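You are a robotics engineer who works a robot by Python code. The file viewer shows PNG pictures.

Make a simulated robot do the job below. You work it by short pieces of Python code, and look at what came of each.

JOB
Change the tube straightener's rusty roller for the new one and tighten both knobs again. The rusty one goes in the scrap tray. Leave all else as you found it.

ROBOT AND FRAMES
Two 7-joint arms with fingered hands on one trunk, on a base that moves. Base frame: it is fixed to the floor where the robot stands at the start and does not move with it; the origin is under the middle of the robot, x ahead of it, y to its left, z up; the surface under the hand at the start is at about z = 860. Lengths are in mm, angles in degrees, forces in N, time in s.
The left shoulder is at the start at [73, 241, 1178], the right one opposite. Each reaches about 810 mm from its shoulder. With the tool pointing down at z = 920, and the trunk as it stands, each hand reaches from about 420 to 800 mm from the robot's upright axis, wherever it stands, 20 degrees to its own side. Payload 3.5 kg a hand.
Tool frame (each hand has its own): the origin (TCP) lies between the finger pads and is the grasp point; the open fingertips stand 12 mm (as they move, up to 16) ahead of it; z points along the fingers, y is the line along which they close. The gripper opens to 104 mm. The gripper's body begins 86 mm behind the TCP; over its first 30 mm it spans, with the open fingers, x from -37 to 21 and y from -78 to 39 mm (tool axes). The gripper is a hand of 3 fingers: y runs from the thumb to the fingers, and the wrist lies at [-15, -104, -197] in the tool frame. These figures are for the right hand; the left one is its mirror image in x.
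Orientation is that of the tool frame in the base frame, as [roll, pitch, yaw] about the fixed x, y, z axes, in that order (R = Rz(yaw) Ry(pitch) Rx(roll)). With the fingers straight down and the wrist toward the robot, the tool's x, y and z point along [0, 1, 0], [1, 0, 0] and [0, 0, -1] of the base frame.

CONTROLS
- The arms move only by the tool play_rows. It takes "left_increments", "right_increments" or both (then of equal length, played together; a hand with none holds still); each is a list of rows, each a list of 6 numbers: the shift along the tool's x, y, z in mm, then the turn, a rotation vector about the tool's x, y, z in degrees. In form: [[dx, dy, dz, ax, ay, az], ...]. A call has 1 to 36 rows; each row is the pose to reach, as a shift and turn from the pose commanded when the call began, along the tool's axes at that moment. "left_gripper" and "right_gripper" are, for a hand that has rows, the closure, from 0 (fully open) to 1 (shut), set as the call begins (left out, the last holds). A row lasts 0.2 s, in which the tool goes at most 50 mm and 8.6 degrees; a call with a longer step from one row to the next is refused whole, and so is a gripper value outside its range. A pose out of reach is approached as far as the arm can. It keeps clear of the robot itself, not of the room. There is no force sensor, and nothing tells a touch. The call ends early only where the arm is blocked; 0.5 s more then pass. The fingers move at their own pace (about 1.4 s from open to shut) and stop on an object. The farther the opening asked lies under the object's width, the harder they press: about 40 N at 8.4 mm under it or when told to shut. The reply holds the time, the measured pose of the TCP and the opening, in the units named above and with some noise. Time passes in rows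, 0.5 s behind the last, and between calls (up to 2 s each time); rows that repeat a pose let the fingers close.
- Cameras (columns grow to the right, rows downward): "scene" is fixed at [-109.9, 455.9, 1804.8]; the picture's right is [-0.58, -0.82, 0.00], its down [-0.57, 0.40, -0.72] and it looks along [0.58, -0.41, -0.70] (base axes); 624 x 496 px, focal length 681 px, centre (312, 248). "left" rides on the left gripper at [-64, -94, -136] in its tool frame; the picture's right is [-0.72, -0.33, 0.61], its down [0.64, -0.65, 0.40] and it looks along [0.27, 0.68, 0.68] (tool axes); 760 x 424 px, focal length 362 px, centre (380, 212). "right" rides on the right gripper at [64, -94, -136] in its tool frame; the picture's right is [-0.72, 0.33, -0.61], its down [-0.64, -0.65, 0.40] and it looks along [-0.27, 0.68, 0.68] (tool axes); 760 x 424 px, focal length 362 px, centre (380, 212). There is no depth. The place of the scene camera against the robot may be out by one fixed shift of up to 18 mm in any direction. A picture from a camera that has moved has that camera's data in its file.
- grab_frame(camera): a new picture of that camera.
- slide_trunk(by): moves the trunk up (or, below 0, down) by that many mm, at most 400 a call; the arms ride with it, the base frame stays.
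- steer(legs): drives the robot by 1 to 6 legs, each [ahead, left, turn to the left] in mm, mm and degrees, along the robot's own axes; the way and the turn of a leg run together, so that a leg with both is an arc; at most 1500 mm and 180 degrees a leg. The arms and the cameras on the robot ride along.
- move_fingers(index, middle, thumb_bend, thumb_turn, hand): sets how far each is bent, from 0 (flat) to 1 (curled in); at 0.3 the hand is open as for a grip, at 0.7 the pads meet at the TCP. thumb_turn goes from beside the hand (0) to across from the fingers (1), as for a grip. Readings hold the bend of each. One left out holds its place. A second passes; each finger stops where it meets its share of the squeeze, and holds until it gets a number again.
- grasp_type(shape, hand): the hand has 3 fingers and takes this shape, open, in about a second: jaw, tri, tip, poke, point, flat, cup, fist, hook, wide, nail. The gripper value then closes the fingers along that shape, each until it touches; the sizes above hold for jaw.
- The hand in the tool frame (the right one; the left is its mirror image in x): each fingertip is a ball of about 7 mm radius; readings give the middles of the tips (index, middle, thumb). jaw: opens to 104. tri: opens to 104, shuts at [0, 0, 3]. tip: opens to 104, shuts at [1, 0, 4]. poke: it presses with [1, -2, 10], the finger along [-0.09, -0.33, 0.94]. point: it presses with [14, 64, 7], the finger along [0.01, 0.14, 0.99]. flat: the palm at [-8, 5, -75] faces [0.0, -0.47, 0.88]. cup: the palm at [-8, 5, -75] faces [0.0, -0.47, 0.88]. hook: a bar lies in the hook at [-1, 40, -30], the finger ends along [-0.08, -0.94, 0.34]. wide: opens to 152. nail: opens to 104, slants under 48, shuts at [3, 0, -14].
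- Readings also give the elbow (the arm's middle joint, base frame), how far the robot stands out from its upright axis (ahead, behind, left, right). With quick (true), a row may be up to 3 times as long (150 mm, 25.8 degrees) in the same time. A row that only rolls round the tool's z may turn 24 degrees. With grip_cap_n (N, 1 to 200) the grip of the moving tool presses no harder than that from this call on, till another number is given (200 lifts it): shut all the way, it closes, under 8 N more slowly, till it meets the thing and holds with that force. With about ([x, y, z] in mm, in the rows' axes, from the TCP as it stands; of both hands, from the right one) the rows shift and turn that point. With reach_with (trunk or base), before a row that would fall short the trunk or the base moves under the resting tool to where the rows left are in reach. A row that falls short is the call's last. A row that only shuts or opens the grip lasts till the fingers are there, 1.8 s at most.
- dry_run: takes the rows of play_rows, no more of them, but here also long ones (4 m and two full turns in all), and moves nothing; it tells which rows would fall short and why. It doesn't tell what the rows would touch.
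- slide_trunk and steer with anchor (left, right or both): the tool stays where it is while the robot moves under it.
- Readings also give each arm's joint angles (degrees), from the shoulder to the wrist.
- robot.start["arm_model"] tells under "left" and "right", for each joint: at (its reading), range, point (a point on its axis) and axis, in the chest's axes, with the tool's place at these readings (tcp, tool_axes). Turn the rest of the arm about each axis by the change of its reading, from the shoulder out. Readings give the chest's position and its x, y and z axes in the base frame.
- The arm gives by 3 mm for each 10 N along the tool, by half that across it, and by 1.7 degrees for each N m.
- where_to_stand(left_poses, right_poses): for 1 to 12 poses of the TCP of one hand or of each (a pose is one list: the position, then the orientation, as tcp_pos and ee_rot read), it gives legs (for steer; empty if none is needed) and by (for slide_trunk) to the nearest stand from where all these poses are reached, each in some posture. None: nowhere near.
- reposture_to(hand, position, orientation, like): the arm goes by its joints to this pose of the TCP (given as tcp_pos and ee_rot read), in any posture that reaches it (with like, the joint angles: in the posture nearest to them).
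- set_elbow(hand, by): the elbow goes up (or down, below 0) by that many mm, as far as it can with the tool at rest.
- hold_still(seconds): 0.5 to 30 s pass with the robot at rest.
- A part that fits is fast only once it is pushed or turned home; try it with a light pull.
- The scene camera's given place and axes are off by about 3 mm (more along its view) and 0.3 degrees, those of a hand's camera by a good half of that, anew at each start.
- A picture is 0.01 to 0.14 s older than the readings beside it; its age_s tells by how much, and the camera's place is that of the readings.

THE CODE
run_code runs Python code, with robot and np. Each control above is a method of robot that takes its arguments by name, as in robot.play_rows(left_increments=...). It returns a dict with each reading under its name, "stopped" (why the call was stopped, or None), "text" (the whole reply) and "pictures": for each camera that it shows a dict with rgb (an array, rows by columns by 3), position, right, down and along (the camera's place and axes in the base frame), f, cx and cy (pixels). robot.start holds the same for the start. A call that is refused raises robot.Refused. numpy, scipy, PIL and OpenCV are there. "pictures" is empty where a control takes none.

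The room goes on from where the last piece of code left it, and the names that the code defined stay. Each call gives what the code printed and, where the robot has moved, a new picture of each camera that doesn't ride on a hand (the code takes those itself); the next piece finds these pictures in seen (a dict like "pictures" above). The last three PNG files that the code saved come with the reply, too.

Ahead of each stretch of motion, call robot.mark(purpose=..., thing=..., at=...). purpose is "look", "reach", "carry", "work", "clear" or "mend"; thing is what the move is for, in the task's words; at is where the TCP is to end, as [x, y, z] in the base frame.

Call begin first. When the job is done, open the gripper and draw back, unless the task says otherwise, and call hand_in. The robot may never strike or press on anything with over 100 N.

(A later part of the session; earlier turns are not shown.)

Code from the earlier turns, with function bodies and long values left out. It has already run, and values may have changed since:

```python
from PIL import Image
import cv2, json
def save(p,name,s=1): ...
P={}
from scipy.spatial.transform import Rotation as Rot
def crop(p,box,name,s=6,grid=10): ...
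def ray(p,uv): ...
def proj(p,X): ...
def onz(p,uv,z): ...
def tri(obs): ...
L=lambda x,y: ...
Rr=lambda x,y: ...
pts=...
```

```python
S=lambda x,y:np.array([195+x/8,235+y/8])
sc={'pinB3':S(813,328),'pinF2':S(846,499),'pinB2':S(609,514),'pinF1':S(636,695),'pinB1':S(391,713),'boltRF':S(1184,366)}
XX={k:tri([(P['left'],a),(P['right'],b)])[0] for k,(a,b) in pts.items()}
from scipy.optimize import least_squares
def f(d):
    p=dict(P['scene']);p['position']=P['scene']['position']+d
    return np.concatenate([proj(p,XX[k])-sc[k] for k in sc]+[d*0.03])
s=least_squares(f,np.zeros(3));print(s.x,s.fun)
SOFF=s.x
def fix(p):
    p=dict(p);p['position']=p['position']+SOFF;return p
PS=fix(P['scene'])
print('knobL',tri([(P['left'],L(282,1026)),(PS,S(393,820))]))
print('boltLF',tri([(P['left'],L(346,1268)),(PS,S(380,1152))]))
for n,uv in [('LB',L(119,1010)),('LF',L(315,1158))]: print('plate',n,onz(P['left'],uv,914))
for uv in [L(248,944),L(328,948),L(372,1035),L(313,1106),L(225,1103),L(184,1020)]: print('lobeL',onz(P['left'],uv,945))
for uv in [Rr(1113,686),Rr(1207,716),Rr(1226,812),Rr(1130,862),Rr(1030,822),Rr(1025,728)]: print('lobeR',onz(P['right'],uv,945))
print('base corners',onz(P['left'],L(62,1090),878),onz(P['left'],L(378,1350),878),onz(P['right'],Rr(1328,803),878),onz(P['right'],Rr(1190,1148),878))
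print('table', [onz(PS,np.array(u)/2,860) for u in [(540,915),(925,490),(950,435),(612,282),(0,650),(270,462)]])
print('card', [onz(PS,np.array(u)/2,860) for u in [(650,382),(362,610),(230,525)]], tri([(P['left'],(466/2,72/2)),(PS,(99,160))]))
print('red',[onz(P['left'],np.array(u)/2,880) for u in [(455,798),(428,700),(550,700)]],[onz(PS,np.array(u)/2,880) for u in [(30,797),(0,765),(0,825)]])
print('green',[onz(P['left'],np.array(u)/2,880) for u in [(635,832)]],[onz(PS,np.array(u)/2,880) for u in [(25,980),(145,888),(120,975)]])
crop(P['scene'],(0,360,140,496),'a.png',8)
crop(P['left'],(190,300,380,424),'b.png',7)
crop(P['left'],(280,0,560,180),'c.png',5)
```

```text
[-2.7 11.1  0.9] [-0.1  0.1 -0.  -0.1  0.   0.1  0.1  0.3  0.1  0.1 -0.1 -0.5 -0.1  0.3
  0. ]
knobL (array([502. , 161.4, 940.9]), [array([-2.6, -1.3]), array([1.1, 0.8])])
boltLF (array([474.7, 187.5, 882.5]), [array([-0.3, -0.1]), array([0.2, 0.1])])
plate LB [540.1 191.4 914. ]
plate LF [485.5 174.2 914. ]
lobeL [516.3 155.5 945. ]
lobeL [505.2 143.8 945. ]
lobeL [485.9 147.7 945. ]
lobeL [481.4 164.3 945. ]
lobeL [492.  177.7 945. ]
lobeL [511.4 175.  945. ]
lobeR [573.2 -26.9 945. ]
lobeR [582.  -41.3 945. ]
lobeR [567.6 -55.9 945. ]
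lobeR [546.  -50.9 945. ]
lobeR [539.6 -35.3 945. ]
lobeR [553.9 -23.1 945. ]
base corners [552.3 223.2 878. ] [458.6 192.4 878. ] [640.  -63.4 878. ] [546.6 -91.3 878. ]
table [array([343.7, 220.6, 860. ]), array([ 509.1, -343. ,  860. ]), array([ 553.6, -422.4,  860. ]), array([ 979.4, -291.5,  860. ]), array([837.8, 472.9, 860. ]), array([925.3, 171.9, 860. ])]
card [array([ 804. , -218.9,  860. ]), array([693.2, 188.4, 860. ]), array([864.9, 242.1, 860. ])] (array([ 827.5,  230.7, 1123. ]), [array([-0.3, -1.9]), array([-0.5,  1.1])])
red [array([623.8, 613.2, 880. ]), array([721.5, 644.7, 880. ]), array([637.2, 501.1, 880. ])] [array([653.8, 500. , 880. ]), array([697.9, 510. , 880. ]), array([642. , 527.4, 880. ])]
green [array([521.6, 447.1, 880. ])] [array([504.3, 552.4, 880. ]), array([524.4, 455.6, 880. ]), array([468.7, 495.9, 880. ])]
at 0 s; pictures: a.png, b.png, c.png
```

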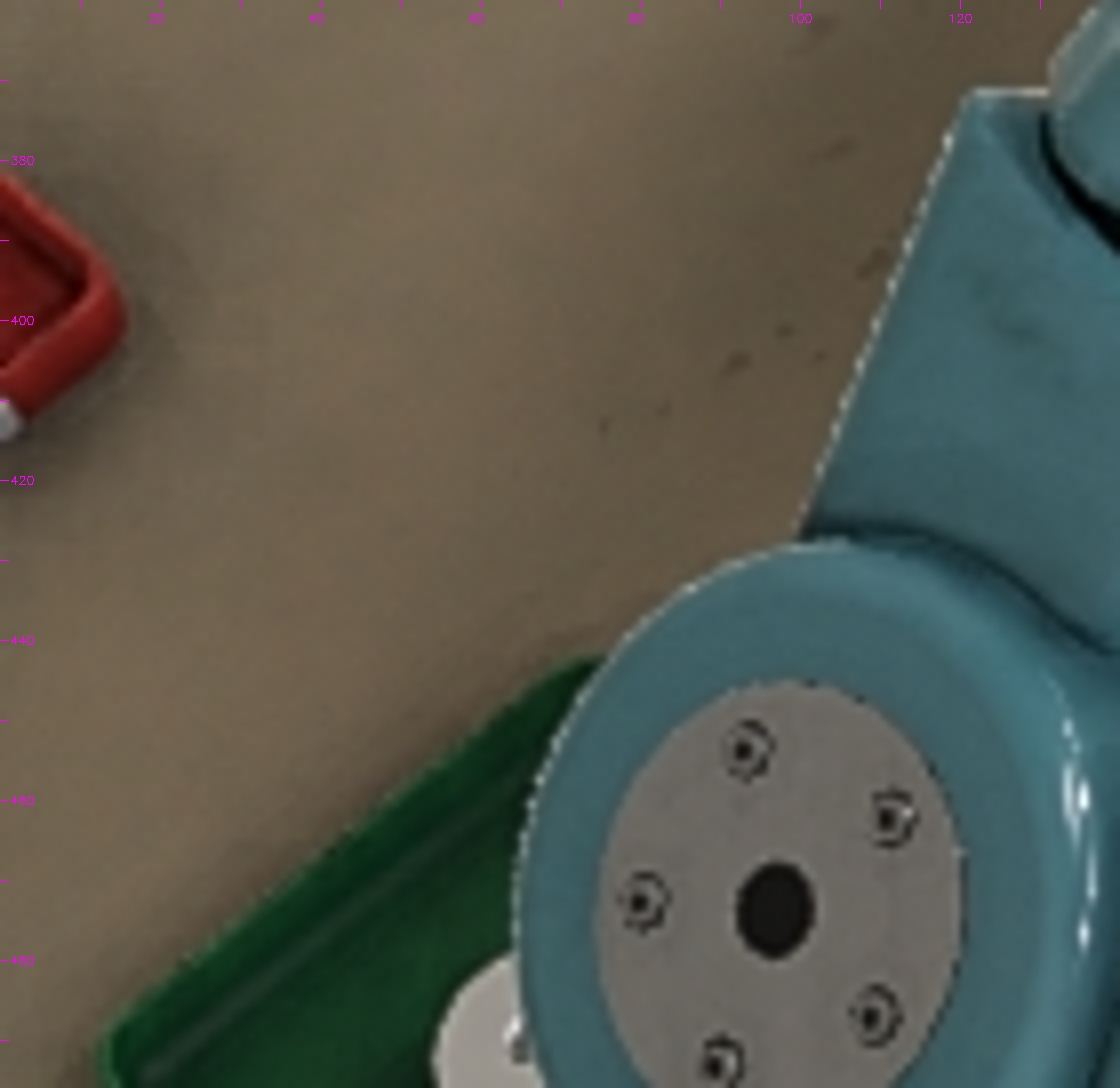

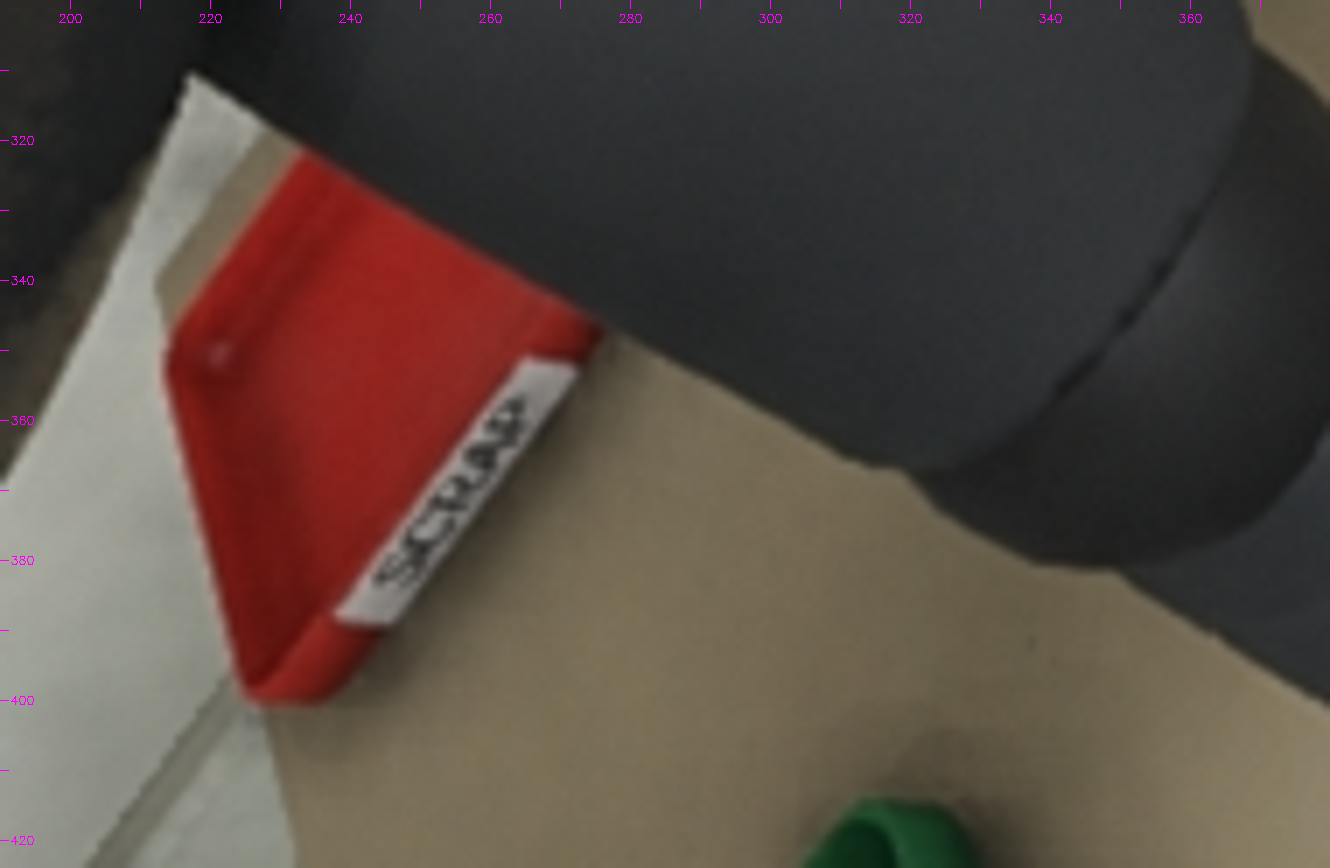

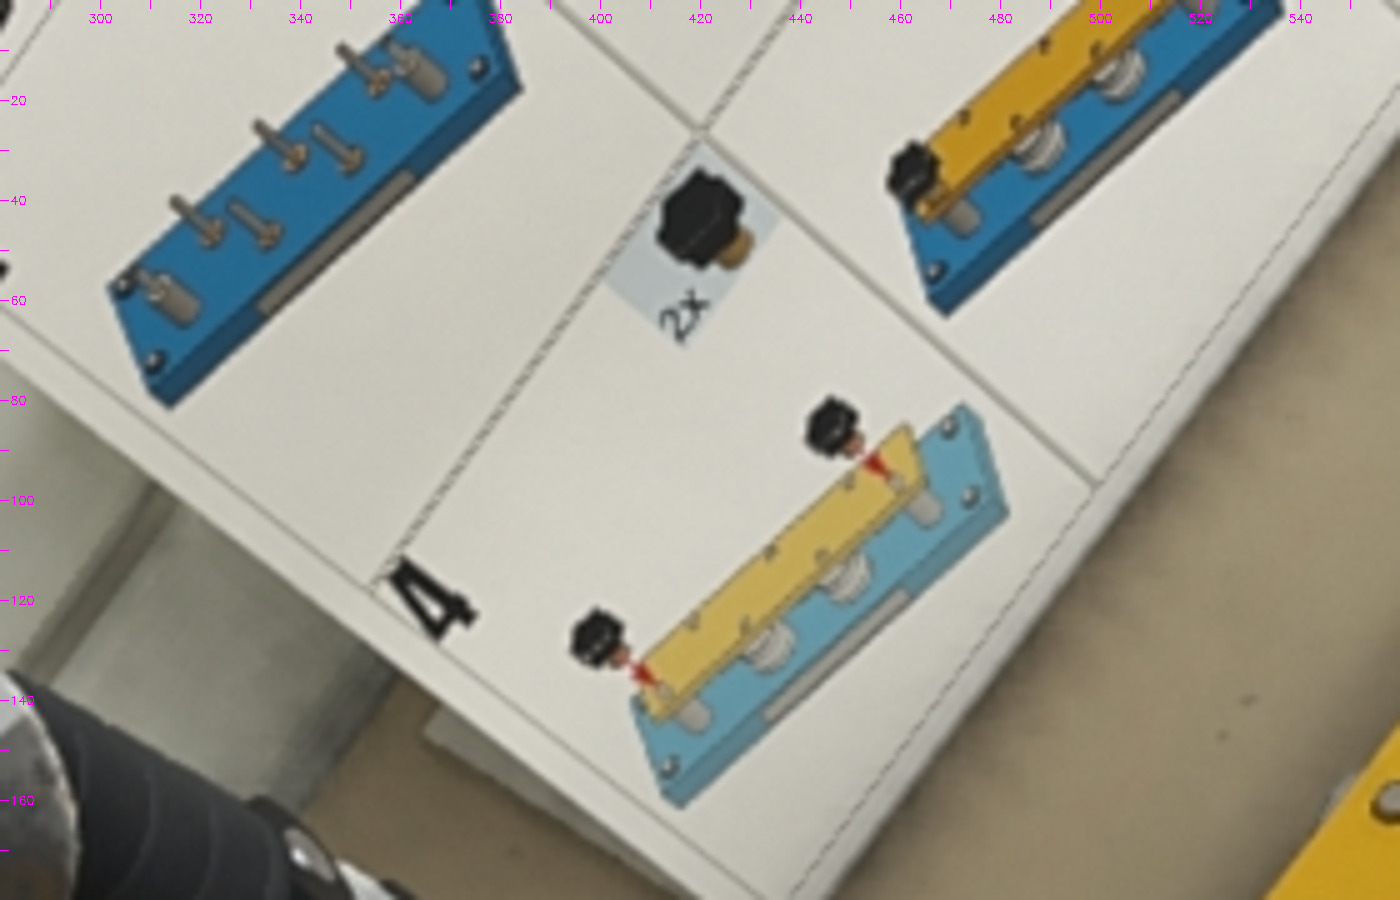

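```python
def Rof(e): return Rot.from_euler('xyz',e,degrees=True).as_matrix()
def Rdown(yaw): return Rof([180,0,yaw])
AM=robot.start['arm_model']
def fk(hand,q,st):
    m=AM[hand]; Rm=np.eye(3); t=np.zeros(3); pts=[]
    for i in range(7):
        a=np.array(m['axis'][i]);a/=np.linalg.norm(a); p=np.array(m['point'][i])
        pts.append(Rm@p+t)
        Ri=Rot.from_rotvec(a*np.radians(q[i]-m['at'][i])).as_matrix()
        t=Rm@(p-Ri@p)+t; Rm=Rm@Ri
    C=np.array(st['chest axes']).T; c=np.array(st['chest position'])
    return C@(Rm@np.array(m['tcp'])+t)+c, C@Rm@np.array(m['tool_axes']).T, [C@p+c for p in pts]
def ik(hand,pos,R,q0,st,w=0.02):
    rg=np.array(AM[hand]['range'])
    q0=np.clip(q0,rg[:,0]+0.5,rg[:,1]-0.5)
    def f(q):
        p,Rq,_=fk(hand,q,st)
        return np.concatenate([p-pos,np.degrees(Rot.from_matrix(Rq@R.T).as_rotvec())*3,w*(q-q0)])
    s=least_squares(f,q0,bounds=(rg[:,0],rg[:,1]),max_nfev=60)
    return s.x,np.linalg.norm(s.fun[:6])
st=robot.start
KL=np.array([498.7,160.7,945]);KR=np.array([559,-39.2,945])
for hand,K in [('left',KL),('right',KR)]:
    for sgn in (1,-1):
        q=np.array(st[hand+'_joint angles'])
        for yaw in np.arange(90,90+sgn*200,sgn*15):
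            q,e=ik(hand,K-[0,0,4],Rdown(yaw),q,st)
            print(hand,yaw,np.round(q),round(e,1),np.round(fk(hand,q,st)[2][3]))
            if e>5:break
```

```text
left 90 [ 62.  39. -55. 123.  36. -96.  62.] 0.0 [ 282.  414. 1043.]
left 105 [  62.   34.  -56.  121.   30. -108.   74.] 0.0 [ 296.  389. 1036.]
left 120 [  70.   32.  -65.  117.   33. -115.   93.] 0.0 [ 317.  377. 1060.]
left 135 [  85.   30.  -82.  112.   47. -115.  117.] 0.0 [ 342.  367. 1118.]
left 150 [  94.   26.  -92.  105.   59. -115.  135.] 0.0 [ 356.  346. 1154.]
left 165 [  98.   22.  -97.   98.   70. -115.  148.] 0.0 [ 364.  325. 1174.]
left 180 [ 101.   18. -101.   90.   80. -115.  160.] 0.0 [ 369.  307. 1185.]
left 195 [ 102.   15. -103.   82.   89. -115.  170.] 0.0 [ 372.  293. 1191.]
left 210 [ 119.    4. -134.   74.  122.  -96.  172.] 0.0 [ 363.  240. 1266.]
left 225 [ 121.   -2. -147.   64.  140.  -94.  172.] 5.4 [ 361.  214. 1270.]
left 90 [ 62.  39. -55. 123.  36. -96.  62.] 0.0 [ 282.  414. 1043.]
left 75 [ 61.  44. -54. 122.  43. -85.  47.] 0.0 [ 270.  433. 1051.]
left 60 [ 61.  47. -52. 119.  53. -76.  30.] 0.0 [ 261.  445. 1057.]
left 45 [ 62.  48. -51. 114.  65. -71.  10.] 0.0 [ 260.  449. 1061.]
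left 30 [ 62.  47. -50. 108.  77. -72. -11.] 0.0 [ 265.  445. 1062.]
left 15 [ 64.  44. -49. 100.  86. -76. -30.] 0.0 [ 276.  433. 1062.]
left 0 [ 66.  40. -49.  92.  93. -83. -47.] 0.0 [ 291.  417. 1063.]
left -15 [ 69.  35. -51.  84.  97. -92. -63.] 0.0 [ 308.  397. 1068.]
left -30 [  73.   31.  -53.   76.   99. -100.  -77.] 0.0 [ 325.  375. 1076.]
left -45 [  76.   26.  -55.   69.  100. -108.  -91.] 0.0 [ 340.  351. 1086.]
left -60 [  79.   22.  -59.   62.   99. -115. -105.] 0.0 [ 352.  329. 1097.]
left -75 [  87.   20.  -75.   58.  107. -115. -121.] 0.0 [ 363.  315. 1129.]
left -90 [  94.   17.  -89.   56.  112. -115. -136.] 0.0 [ 370.  299. 1155.]
left -105 [  98.   14.  -99.   57.  113. -115. -150.] 0.0 [ 373.  285. 1173.]
right 90 [ 78.  18. -72.  97.  36. -91.  69.] 0.0 [ 352. -309. 1083.]
right 105 [ 78.  22. -71.  99.  42. -81.  55.] 0.0 [ 347. -330. 1084.]
right 120 [ 78.  25. -70.  97.  50. -73.  38.] 0.0 [ 342. -345. 1087.]
right 135 [ 78.  26. -68.  93.  61. -67.  17.] 0.0 [ 340. -351. 1088.]
right 150 [ 77.  26. -66.  87.  73. -66.  -5.] 0.0 [ 342. -347. 1087.]
right 165 [ 78.  23. -64.  79.  83. -70. -27.] 0.0 [ 347. -333. 1087.]
right 180 [ 79.  18. -62.  69.  91. -77. -47.] 0.0 [ 355. -311. 1092.]
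right 195 [ 81.  13. -61.  56.  96. -85. -67.] 0.0 [ 364. -281. 1103.]
right 210 [ 85.   5. -62.  40.  98. -95. -86.] 0.0 [ 371. -240. 1122.]
right 225 [  92.   -9.  -65.   12.   97. -104. -112.] 3.2 [ 367. -170. 1158.]
right 240 [  93.  -10.  -69.   11.   96. -108. -125.] 15.1 [ 365. -160. 1160.]
right 90 [ 78.  18. -72.  97.  36. -91.  69.] 0.0 [ 352. -309. 1083.]
right 75 [  78.   13.  -72.   94.   32. -101.   81.] 0.0 [ 357. -283. 1081.]
right 60 [  78.    8.  -71.   88.   30. -110.   92.] 0.0 [ 360. -254. 1080.]
right 45 [  81.    3.  -74.   80.   33. -115.  105.] 0.0 [ 364. -230. 1094.]
right 30 [  89.   -1.  -83.   70.   48. -115.  122.] 0.0 [ 371. -208. 1130.]
right 15 [  93.   -6.  -90.   57.   59. -115.  133.] 0.0 [ 369. -179. 1151.]
right 0 [  96.  -13.  -95.   42.   69. -115.  141.] 0.0 [ 360. -145. 1161.]
right -15 [  95.  -23.  -96.   18.   72. -115.  142.] 2.4 [ 339.  -96. 1159.]
right -30 [  97.  -23. -105.   14.   87. -115.  154.] 14.2 [ 340.  -97. 1162.]
at 0 s; pictures: none, as the robot has not moved
```

```python
def ortho(p,c,z,half=40,s=8,marks=(),circ=()):
    # top view: up = +x, left = +y
    if np.isscalar(half): half=(half,half)
    H,W=int(2*half[0]*s),int(2*half[1]*s)
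    jj,ii=np.meshgrid(np.arange(W)+0.5,np.arange(H)+0.5)
    X=np.stack([c[0]+half[0]-ii/s,c[1]+half[1]-jj/s,np.full(ii.shape,z)],-1)
    uv=proj(p,X).astype(np.float32)-0.5
    a=cv2.remap(np.asarray(p['rgb']).astype(np.uint8),uv[...,0],uv[...,1],cv2.INTER_CUBIC)
    return a
def odraw(a,c,half,s,pt,r=0,col=(255,0,255)):
    if np.isscalar(half): half=(half,half)
    x=(c[1]+half[1]-pt[1])*s;y=(c[0]+half[0]-pt[0])*s
    cv2.drawMarker(a,(int(round(x)),int(round(y))),col,cv2.MARKER_CROSS,10,1)
    if r: cv2.circle(a,(int(round(x)),int(round(y))),int(round(r*s)),col,1)
def gam(a,g=0.55): return (255*(a/255.)**g).astype(np.uint8)
ims=[]
for K in (KL,KR):
    row=[]
    for p in (P['left'],P['right'],PS):
        a=gam(ortho(p,K,945,35,7)); odraw(a,K,35,7,K,21.5); row.append(a)
    ims.append(np.hstack(row))
Image.fromarray(np.vstack(ims)).save('a.png')
crop(P['scene'],(380,130,500,250),'b.png',9)
```

```text
at 0 s; pictures: a.png, b.png
```

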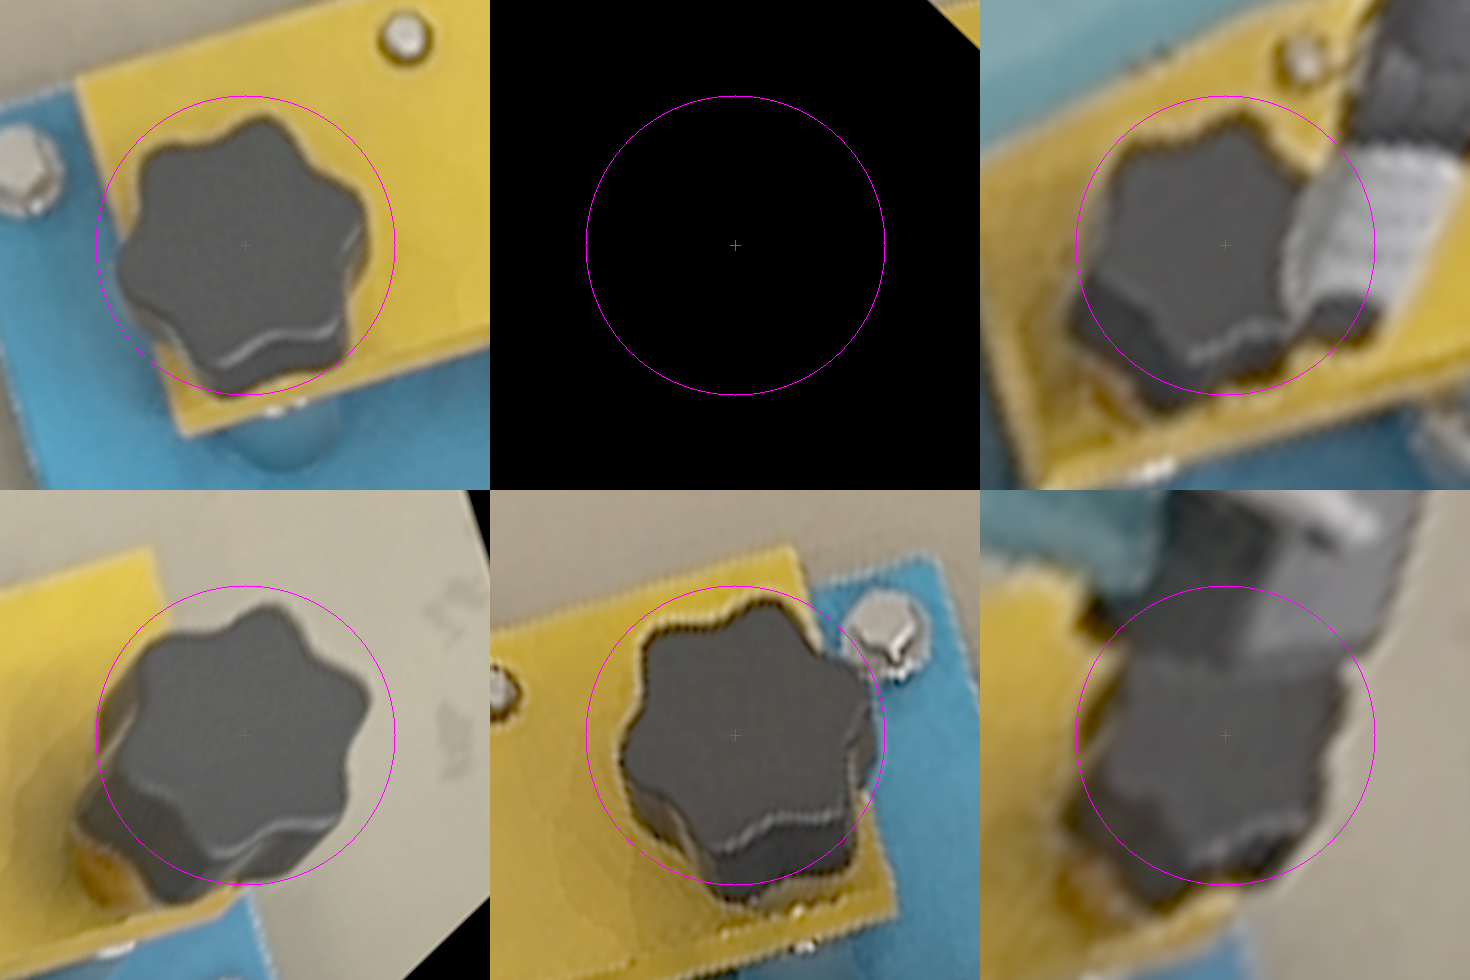

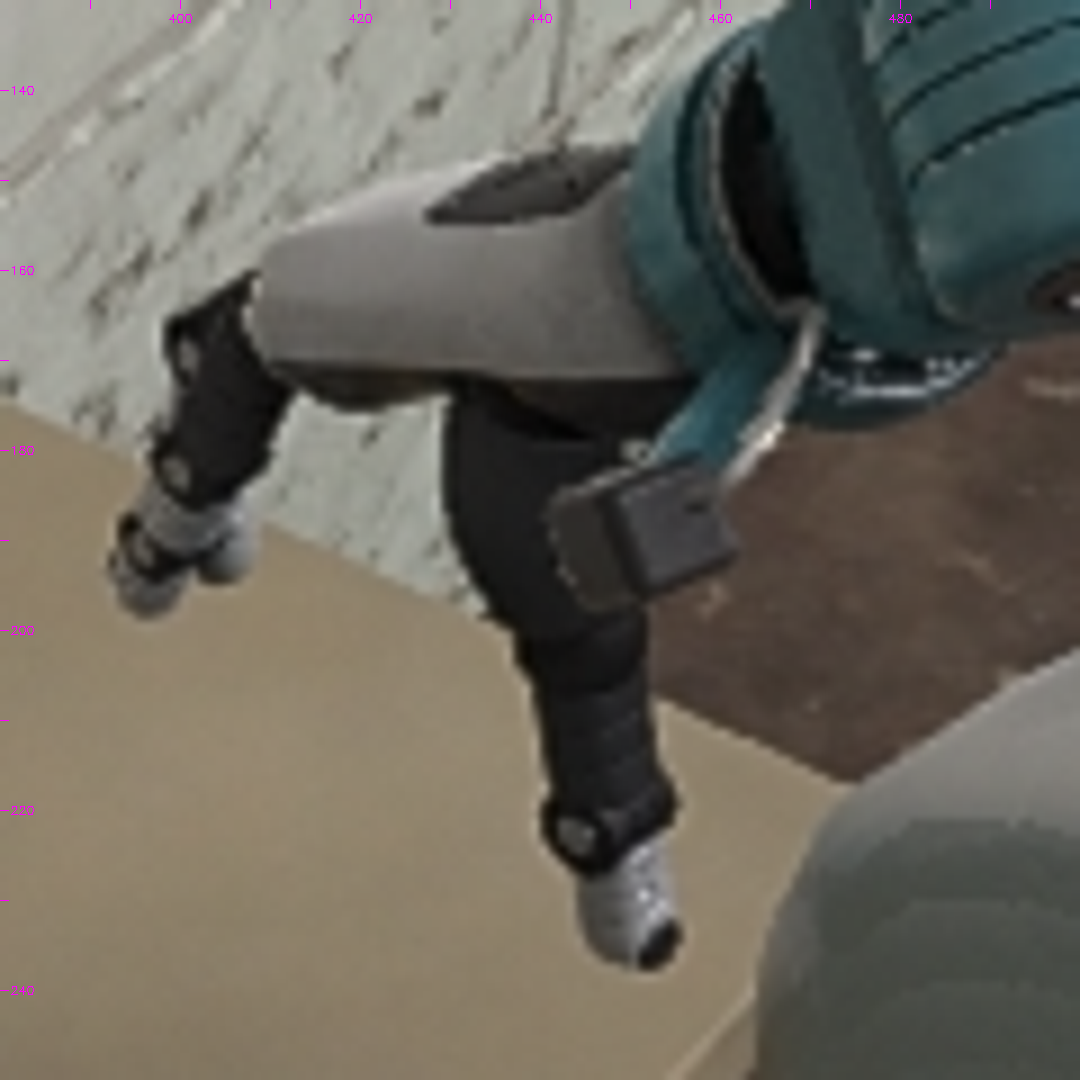

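```python
for i in range(4):
    r=robot.grab_frame(camera='left')
    print({k:v for k,v in r.items() if k in('t','left_tcp_pos','left_ee_rot','right_tcp_pos','right_ee_rot')},r['pictures']['left']['position'],r['pictures']['left']['along'].tolist())
print(r.keys()); print(r['text'])
CMD={h:(np.array(st[h+'_tcp_pos'],float),Rdown(90)) for h in('left','right')}
def rows_from(h,poses,base=None):
    p0,R0=base or CMD[h]
    return [list(map(float,np.concatenate([R0.T@(np.asarray(p)-p0),np.degrees(Rot.from_matrix(R0.T@R).as_rotvec())]))) for p,R in poses]
for h,K,ys in [('left',KL,[90,30,-9,-69,-9,51,111,125]),('right',KR,[90,48,18,48,108,168,198,210])]:
    r=robot.dry_run(**{h+'_increments':rows_from(h,[(K-[0,0,4],Rdown(y)) for y in ys])})
    print(h,r['text'])
```

```text
{} [ 365.7  130.  1216.6] [0.6832, 0.2693, -0.6787]
{} [ 365.7  130.  1216.6] [0.6832, 0.2693, -0.6787]
{} [ 365.7  130.  1216.6] [0.6832, 0.2693, -0.6787]
{} [ 365.7  130.  1216.6] [0.6832, 0.2693, -0.6787]
dict_keys(['stopped', 'text', 'taken', 'pictures'])
taken
left every row is in reach
left fingertips at the last pose, as now bent (base frame): [[550.0, 189.0, 937.0], [541.0, 204.0, 936.0], [451.0, 127.0, 938.0]]
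right every row is in reach
right fingertips at the last pose, as now bent (base frame): [[524.0, 8.0, 938.0], [538.0, 18.0, 937.0], [588.0, -90.0, 939.0]]
at 0 s; pictures: scene
```

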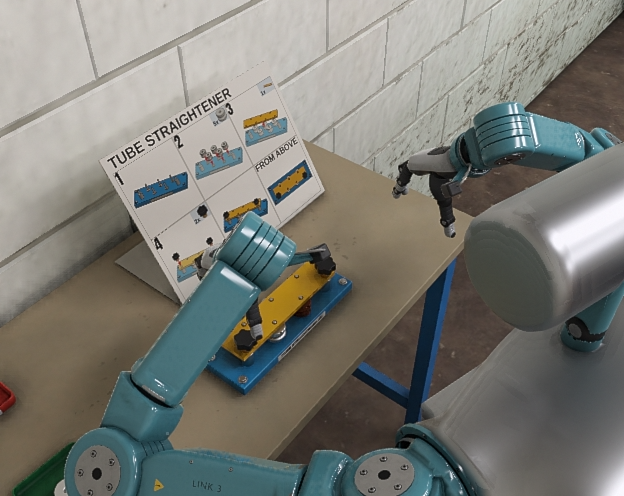

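```python
from scipy.spatial.transform import Slerp
from scipy.interpolate import PchipInterpolator
LOG=[];SHOTS=[];LAST=st
def yawof(R): return np.degrees(np.arctan2(R[1,0],R[0,0]))
def meas(h,r=None):
    r=r or LAST
    return np.array(r[h+'_tcp_pos'],float),Rof(r[h+'_ee_rot'])
def report(hs=('left','right')):
    r=LAST
    print('t',r['t'],'stopped',r['stopped'],'chest',r['chest position'])
    for h in hs:
        p,R=meas(h);pc,Rc=CMD[h]
        print(' ',h,'pos',p,'rot',r[h+'_ee_rot'],'err',p-pc,np.degrees(Rot.from_matrix(R@Rc.T).as_rotvec()),'w',r[h+'_grip_width'],'tips',r[h+'_fingertips'],'q',np.round(r[h+'_joint angles']))
def play(left=None,right=None,lg=None,rg=None,quiet=False,**kw):
    global LAST
    n=max(len(left or []),len(right or []))
    a=dict(kw)
    for h,ps,g in(('left',left,lg),('right',right,rg)):
        if ps is None and g is not None: ps=[CMD[h]]
        if ps is not None:
            n=max(n,1); ps=list(ps)+[ps[-1]]*(n-len(ps))
            a[h+'_increments']=rows_from(h,ps)
            if g is not None:a[h+'_gripper']=float(g)
    r=robot.play_rows(**a)
    for h,ps in(('left',left),('right',right)):
        if ps is not None: CMD[h]=(np.array(ps[-1][0],float),ps[-1][1])
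    LAST=r;LOG.append({k:v for k,v in r.items() if k!='pictures'})
    if r['stopped']: print('!!STOPPED',r['text'])
    if not quiet: report([h for h in('left','right') if h+'_increments' in a])
    return r
def ease(n,a=0.25):
    # trapezoid-like profile, n samples in (0,1]
    t=np.linspace(0,1,401); v=np.minimum(1,np.minimum(t,1-t)/a+0.12); s=np.cumsum(v);s=(s-s[0])/(s[-1]-s[0])
    return np.interp(np.arange(1,n+1)/n,t,s)
def ypath(h,wps,n,y0=None):
    # tool-down path through waypoints (pos,yaw[,s]); smooth
    p0,R0=CMD[h]
    if y0 is None:
        y0=yawof(R0)
        if h=='right' and y0<-60:y0+=360
        if h=='left' and y0<-140:y0+=360
    K=[np.r_[p0,y0]]+[np.r_[w[0],w[1]] for w in wps]
    K=np.array(K)
    if len(wps[0])>2: s=np.r_[0,[w[2] for w in wps]]
    else:
        d=np.sqrt(((np.diff(K,axis=0)*[1,1,1,3.5])**2).sum(1))**0.7+1e-6; s=np.r_[0,np.cumsum(d)]/d.sum()
    V=PchipInterpolator(s,K)(ease(n))
    return [(v[:3],Rdown(v[3])) for v in V]
def steps(h,ps):
    q=[CMD[h]]+list(ps)
    return max(np.linalg.norm(a[0]-b[0]) for a,b in zip(q,q[1:])),max(np.degrees(Rot.from_matrix(a[1].T@b[1]).magnitude()) for a,b in zip(q,q[1:]))
def shot(*hs):
    out=[]
    for h in hs:
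        p=dict(robot.grab_frame(camera=h)['pictures'][h]);p['cam']=h
        if h!='scene':
            p['tcp'],p['R']=meas(h);p['tips']=np.array(LAST[h+'_fingertips']);p['cmd']=CMD[h]
        p['id']=len(SHOTS);p['t']=LAST['t'];SHOTS.append(p);out.append(p)
    return out if len(out)>1 else out[0]
L0,R0_=shot('left','right')
KL=np.array([499.2,161.3,945]);KR=np.array([559.5,-40,945])
pl=ypath('left',[(KL+[0,0,38],-69)],25); pr=ypath('right',[(KR+[0,0,38],48)],25)
print(steps('left',pl),steps('right',pr))
d=robot.dry_run(left_increments=rows_from('left',pl),right_increments=rows_from('right',pr));print(d['text'])
if 'short' not in d['text']:
    robot.mark(purpose='reach',thing='both knobs',at=list(KL+[0,0,-4]))
    play(pl,pr,0.42,0.42)
    a,b=shot('left','right');save(a,'a.png',2);save(b,'b.png',2)
```

```text
(np.float64(5.568139181959674), np.float64(7.886904761904803)) (np.float64(9.36497952764925), np.float64(2.083333333333351))
every row is in reach
left fingertips at the last pose, as now bent (base frame): [[443.0, 146.0, 979.0], [448.0, 130.0, 978.0], [555.0, 183.0, 980.0]]
right fingertips at the last pose, as now bent (base frame): [[606.0, -74.0, 980.0], [595.0, -87.0, 979.0], [515.0, 0.0, 981.0]]
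t 5.3 stopped None chest [53.6, 0.2, 1181.3]
  left pos [499.3 161.9 982. ] rot [179.7, 0.0, -69.1] err [ 0.1  0.6 -1. ] [-0.1  0.3 -0.1] w 60.3 tips [[-5.9, 37.0, 4.1], [11.0, 37.1, 3.6], [0.1, -38.3, 3.5]] q [  95.   22.  -82.   59.  117. -112. -115.]
  right pos [558.1 -39.8 982. ] rot [-179.7, 0.1, 48.2] err [-1.4  0.2 -1. ] [0.1 0.3 0.2] w 59.4 tips [[6.3, 36.7, 3.9], [-11.8, 36.9, 3.8], [0.1, -37.3, 3.8]] q [ 104.    6.  -97.   82.   63. -102.  116.]
at 5 s; pictures: scene, a.png, b.png
```

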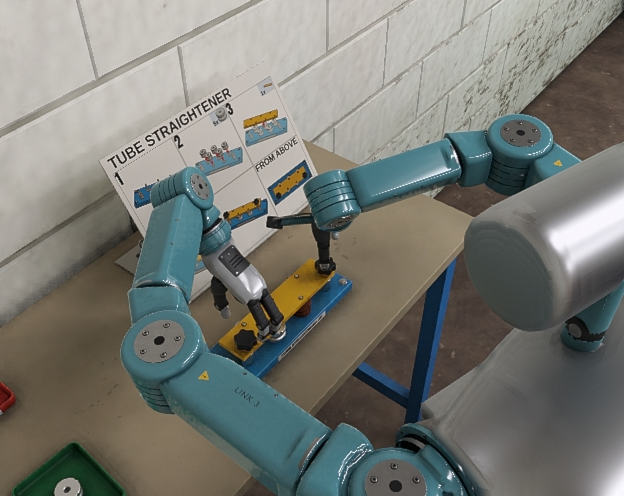

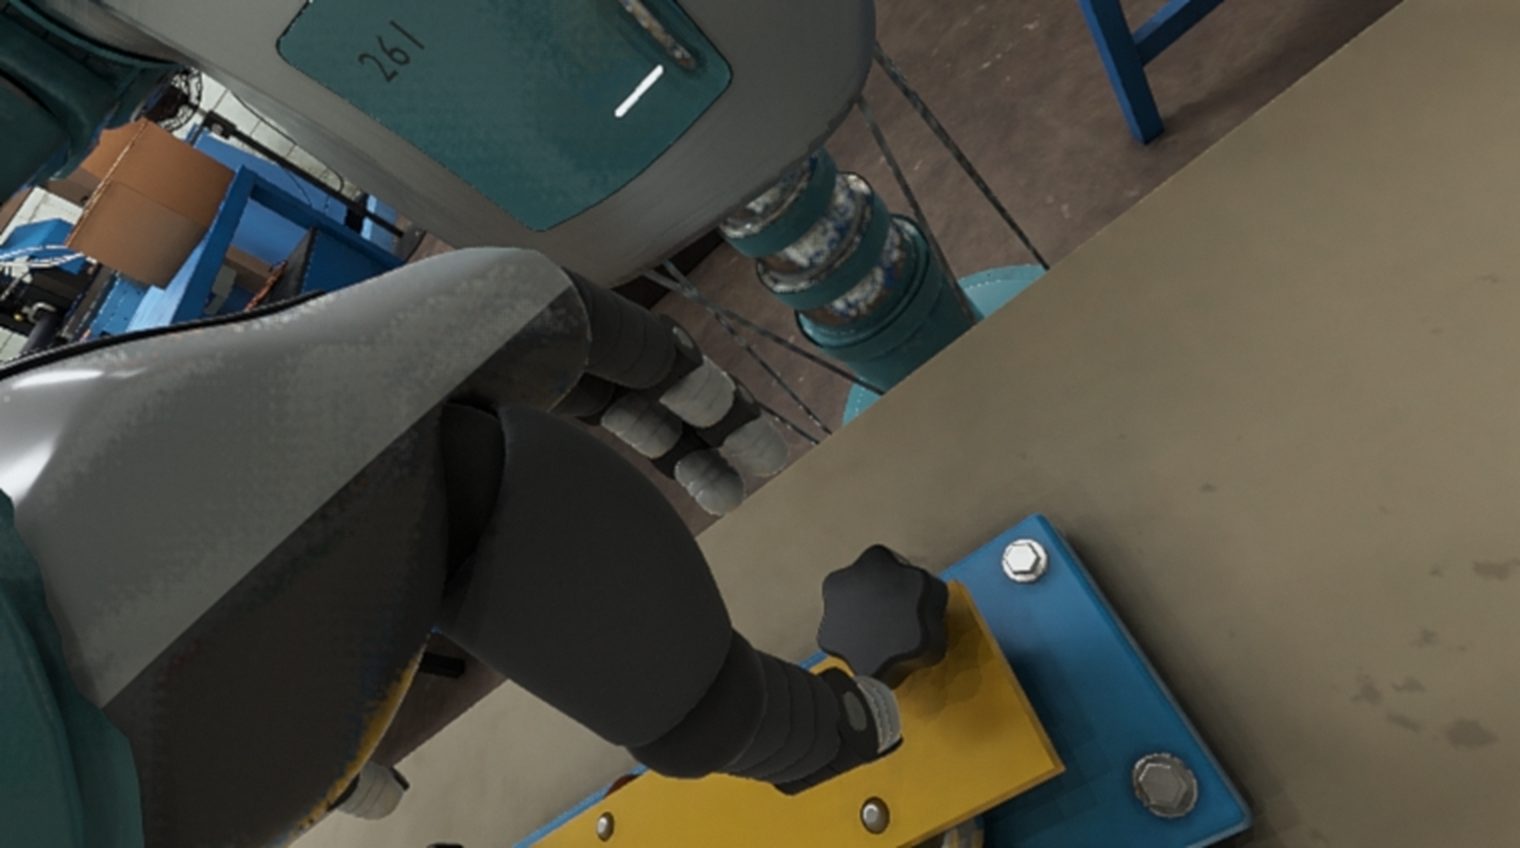

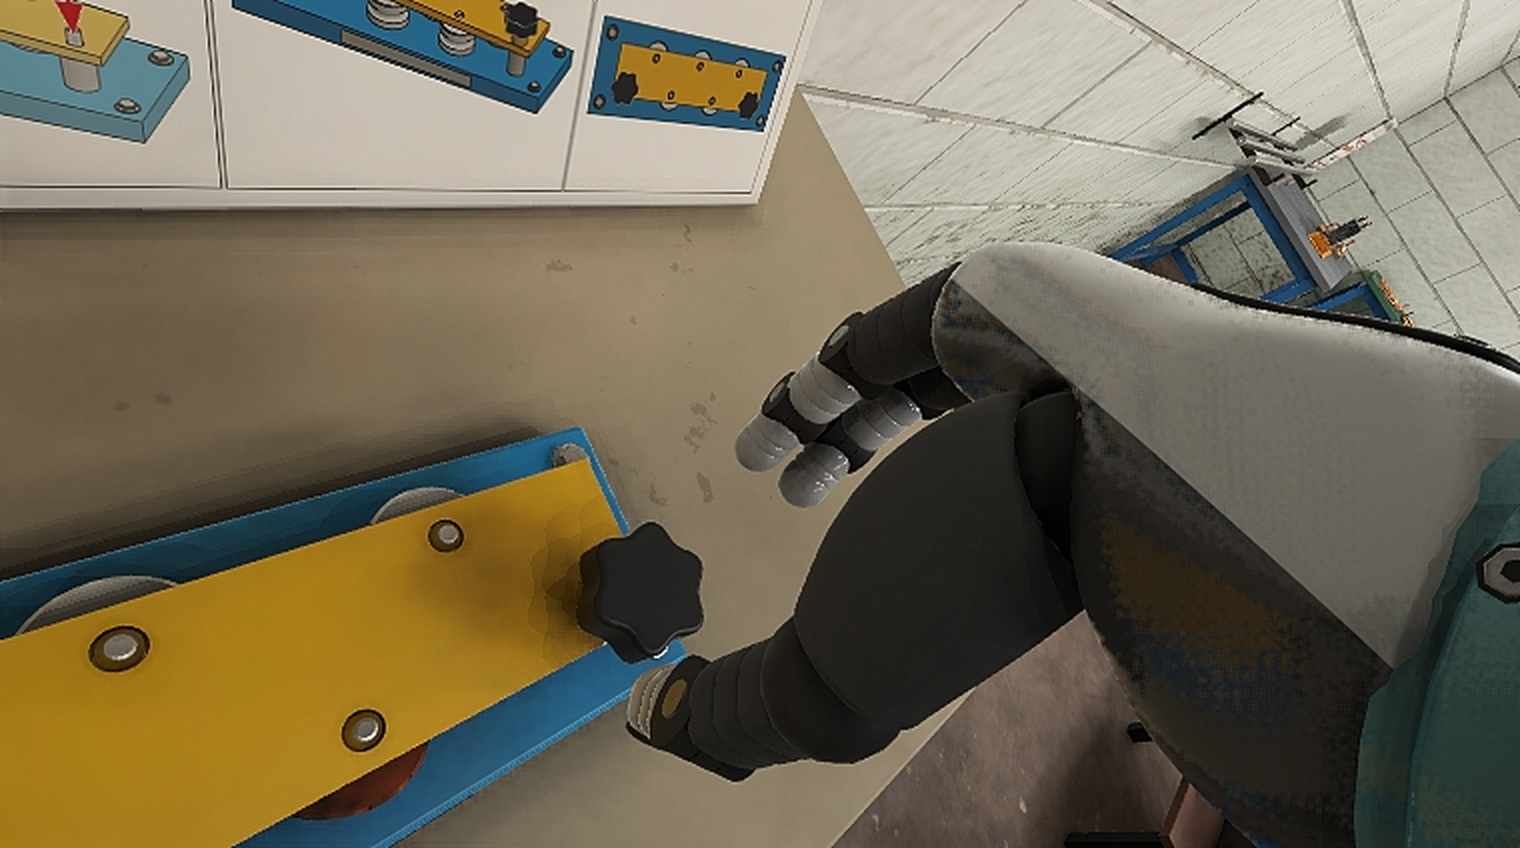

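```python
np.set_printoptions(precision=2,suppress=True)
for p in SHOTS:
    Rc=np.array([p['right'],p['down'],p['along']]).T
    print(p['cam'],p['R'].T@(p['position']-p['tcp']),Rot.from_matrix(p['R'].T@Rc).as_euler('xyz',degrees=True))
L1,R1=SHOTS[2],SHOTS[3]
S1=fix(seen['scene'])
ims=[]
for K,ps in ((KL,(L0,L1,S1)),(KR,(R0_,R1,S1))):
    row=[]
    for p in ps:
        a=gam(ortho(p,K,945,35,7)); odraw(a,K,35,7,K,18.7); row.append(a)
    ims.append(np.hstack(row))
Image.fromarray(np.vstack(ims)).save('a.png')
crop(S1,(0,420,140,496),'b.png',9)
```

```text
left [ -63.66  -93.59 -133.7 ] [  30.78  -37.81 -155.79]
right [  63.23  -97.41 -135.5 ] [ 30.67  37.85 155.37]
left [ -64.46  -94.56 -134.6 ] [  30.58  -37.76 -155.4 ]
right [  63.55  -95.3  -134.31] [ 30.82  37.83 155.69]
at 5 s; pictures: a.png, b.png
```

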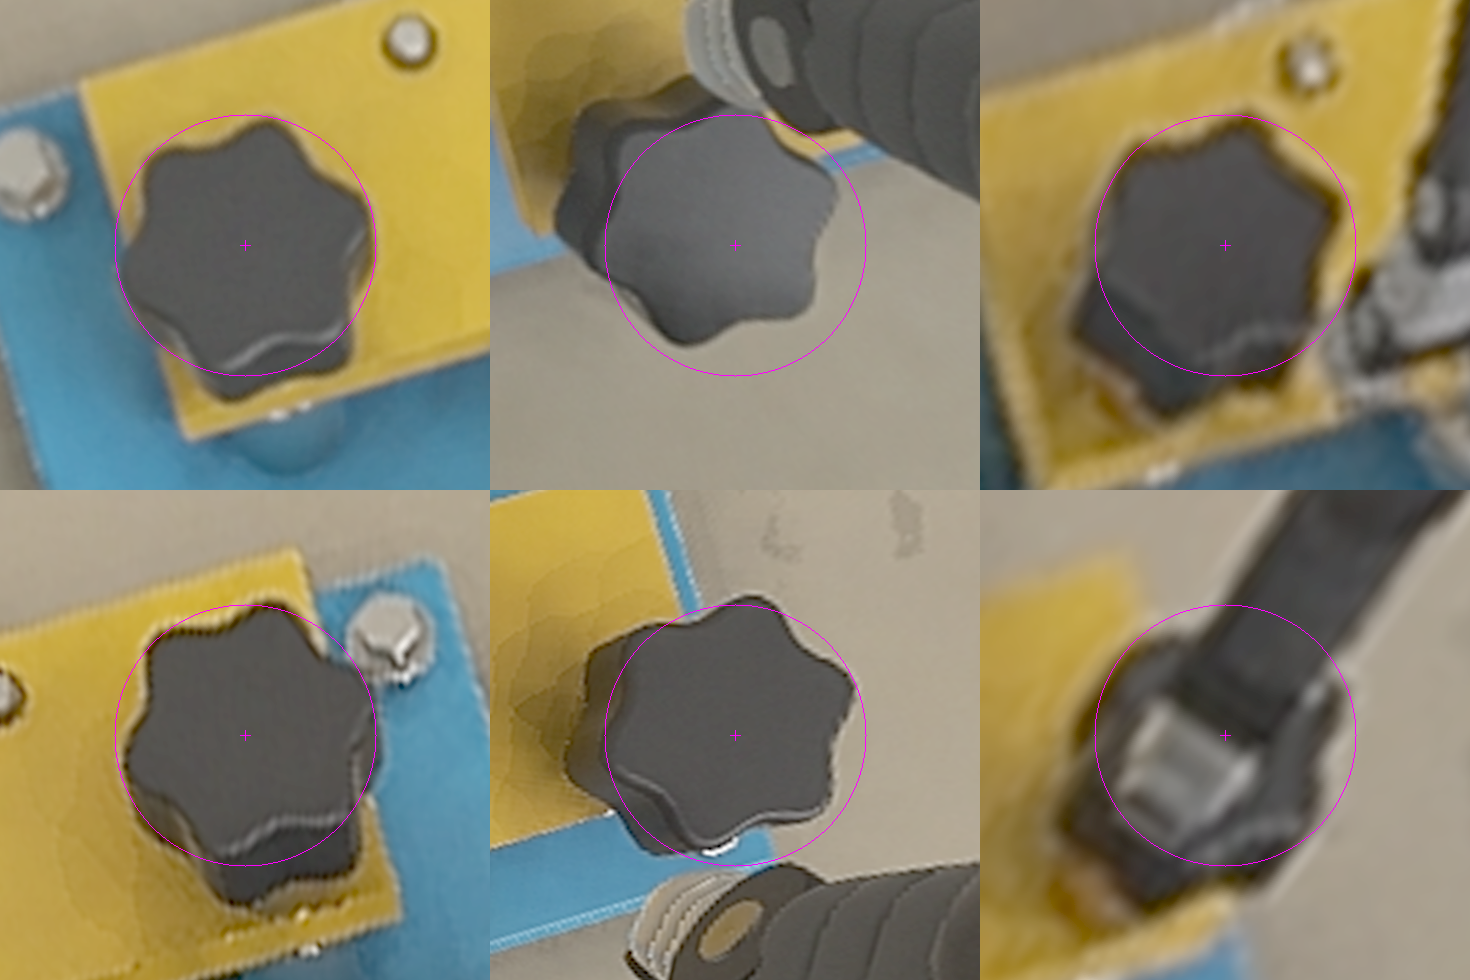

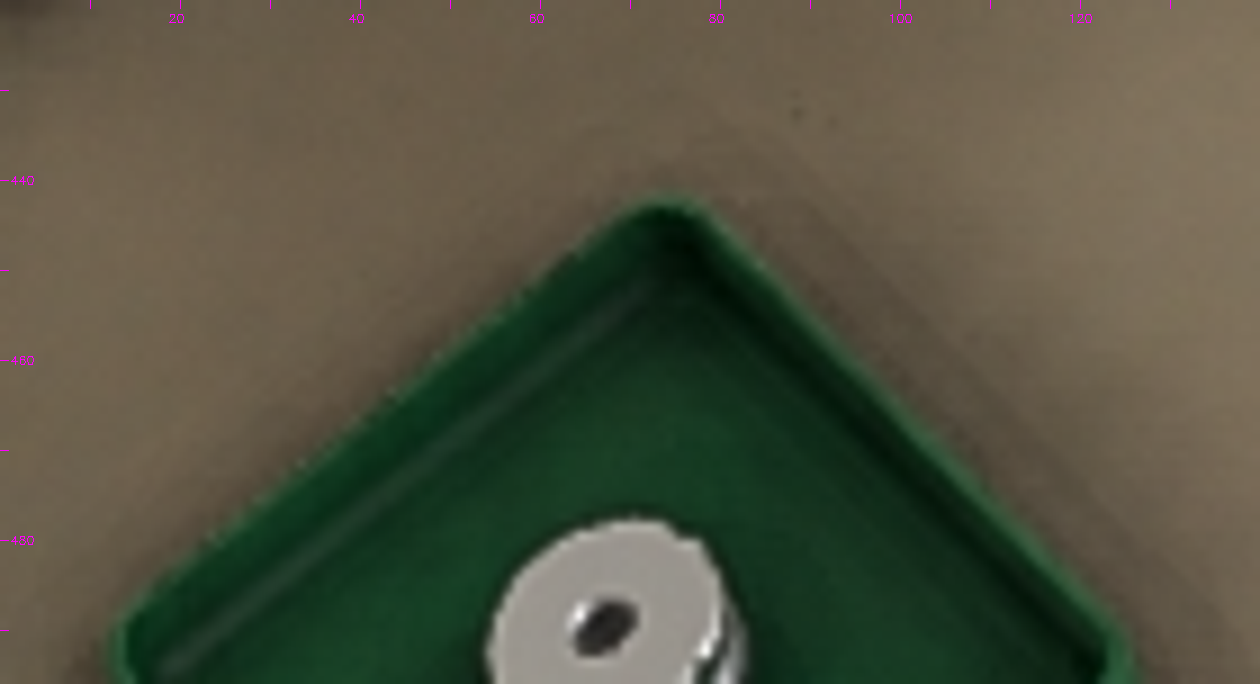

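```python
KL=np.array([500.5,161.7,943.5]);KR=np.array([560.4,-39.8,943.5])
# the start reading was a little off the true commanded pose: re-base my record by half of the seen error
CMD['left']=(CMD['left'][0]+[0.1,0.3,-0.8],CMD['left'][1]);CMD['right']=(CMD['right'][0]+[-1.0,0.2,-0.6],CMD['right'][1])
pl=ypath('left',[(KL+[0,0,-3],-69)],6); pr=ypath('right',[(KR+[0,0,-3],48)],6)
robot.mark(purpose='reach',thing='both knobs',at=list(KL+[0,0,-3]))
play(pl,pr)
a,b=shot('left','right')
crop(a,(300,150,520,370),'a.png',4);crop(b,(240,150,460,370),'b.png',4)
```

```text
t 6.9 stopped None chest [53.1, -0.9, 1180.3]
  left pos [500.6 160.4 939.6] rot [179.7, -0.1, -69.1] err [ 0.1 -1.3 -0.9] [-0.2   0.24 -0.1 ] w 60.3 tips [[-5.9, 37.0, 4.1], [11.0, 37.1, 3.6], [0.1, -38.3, 3.5]] q [  93.   22.  -88.   58.  118. -107. -119.]
  right pos [559.9 -39.3 941.2] rot [-179.8, 0.0, 48.2] err [-0.5  0.5  0.7] [0.13 0.15 0.2 ] w 59.4 tips [[6.3, 36.7, 3.9], [-11.8, 36.9, 3.8], [0.1, -37.3, 3.8]] q [100.   5. -99.  81.  60. -99. 117.]
at 7 s; pictures: scene, a.png, b.png
```

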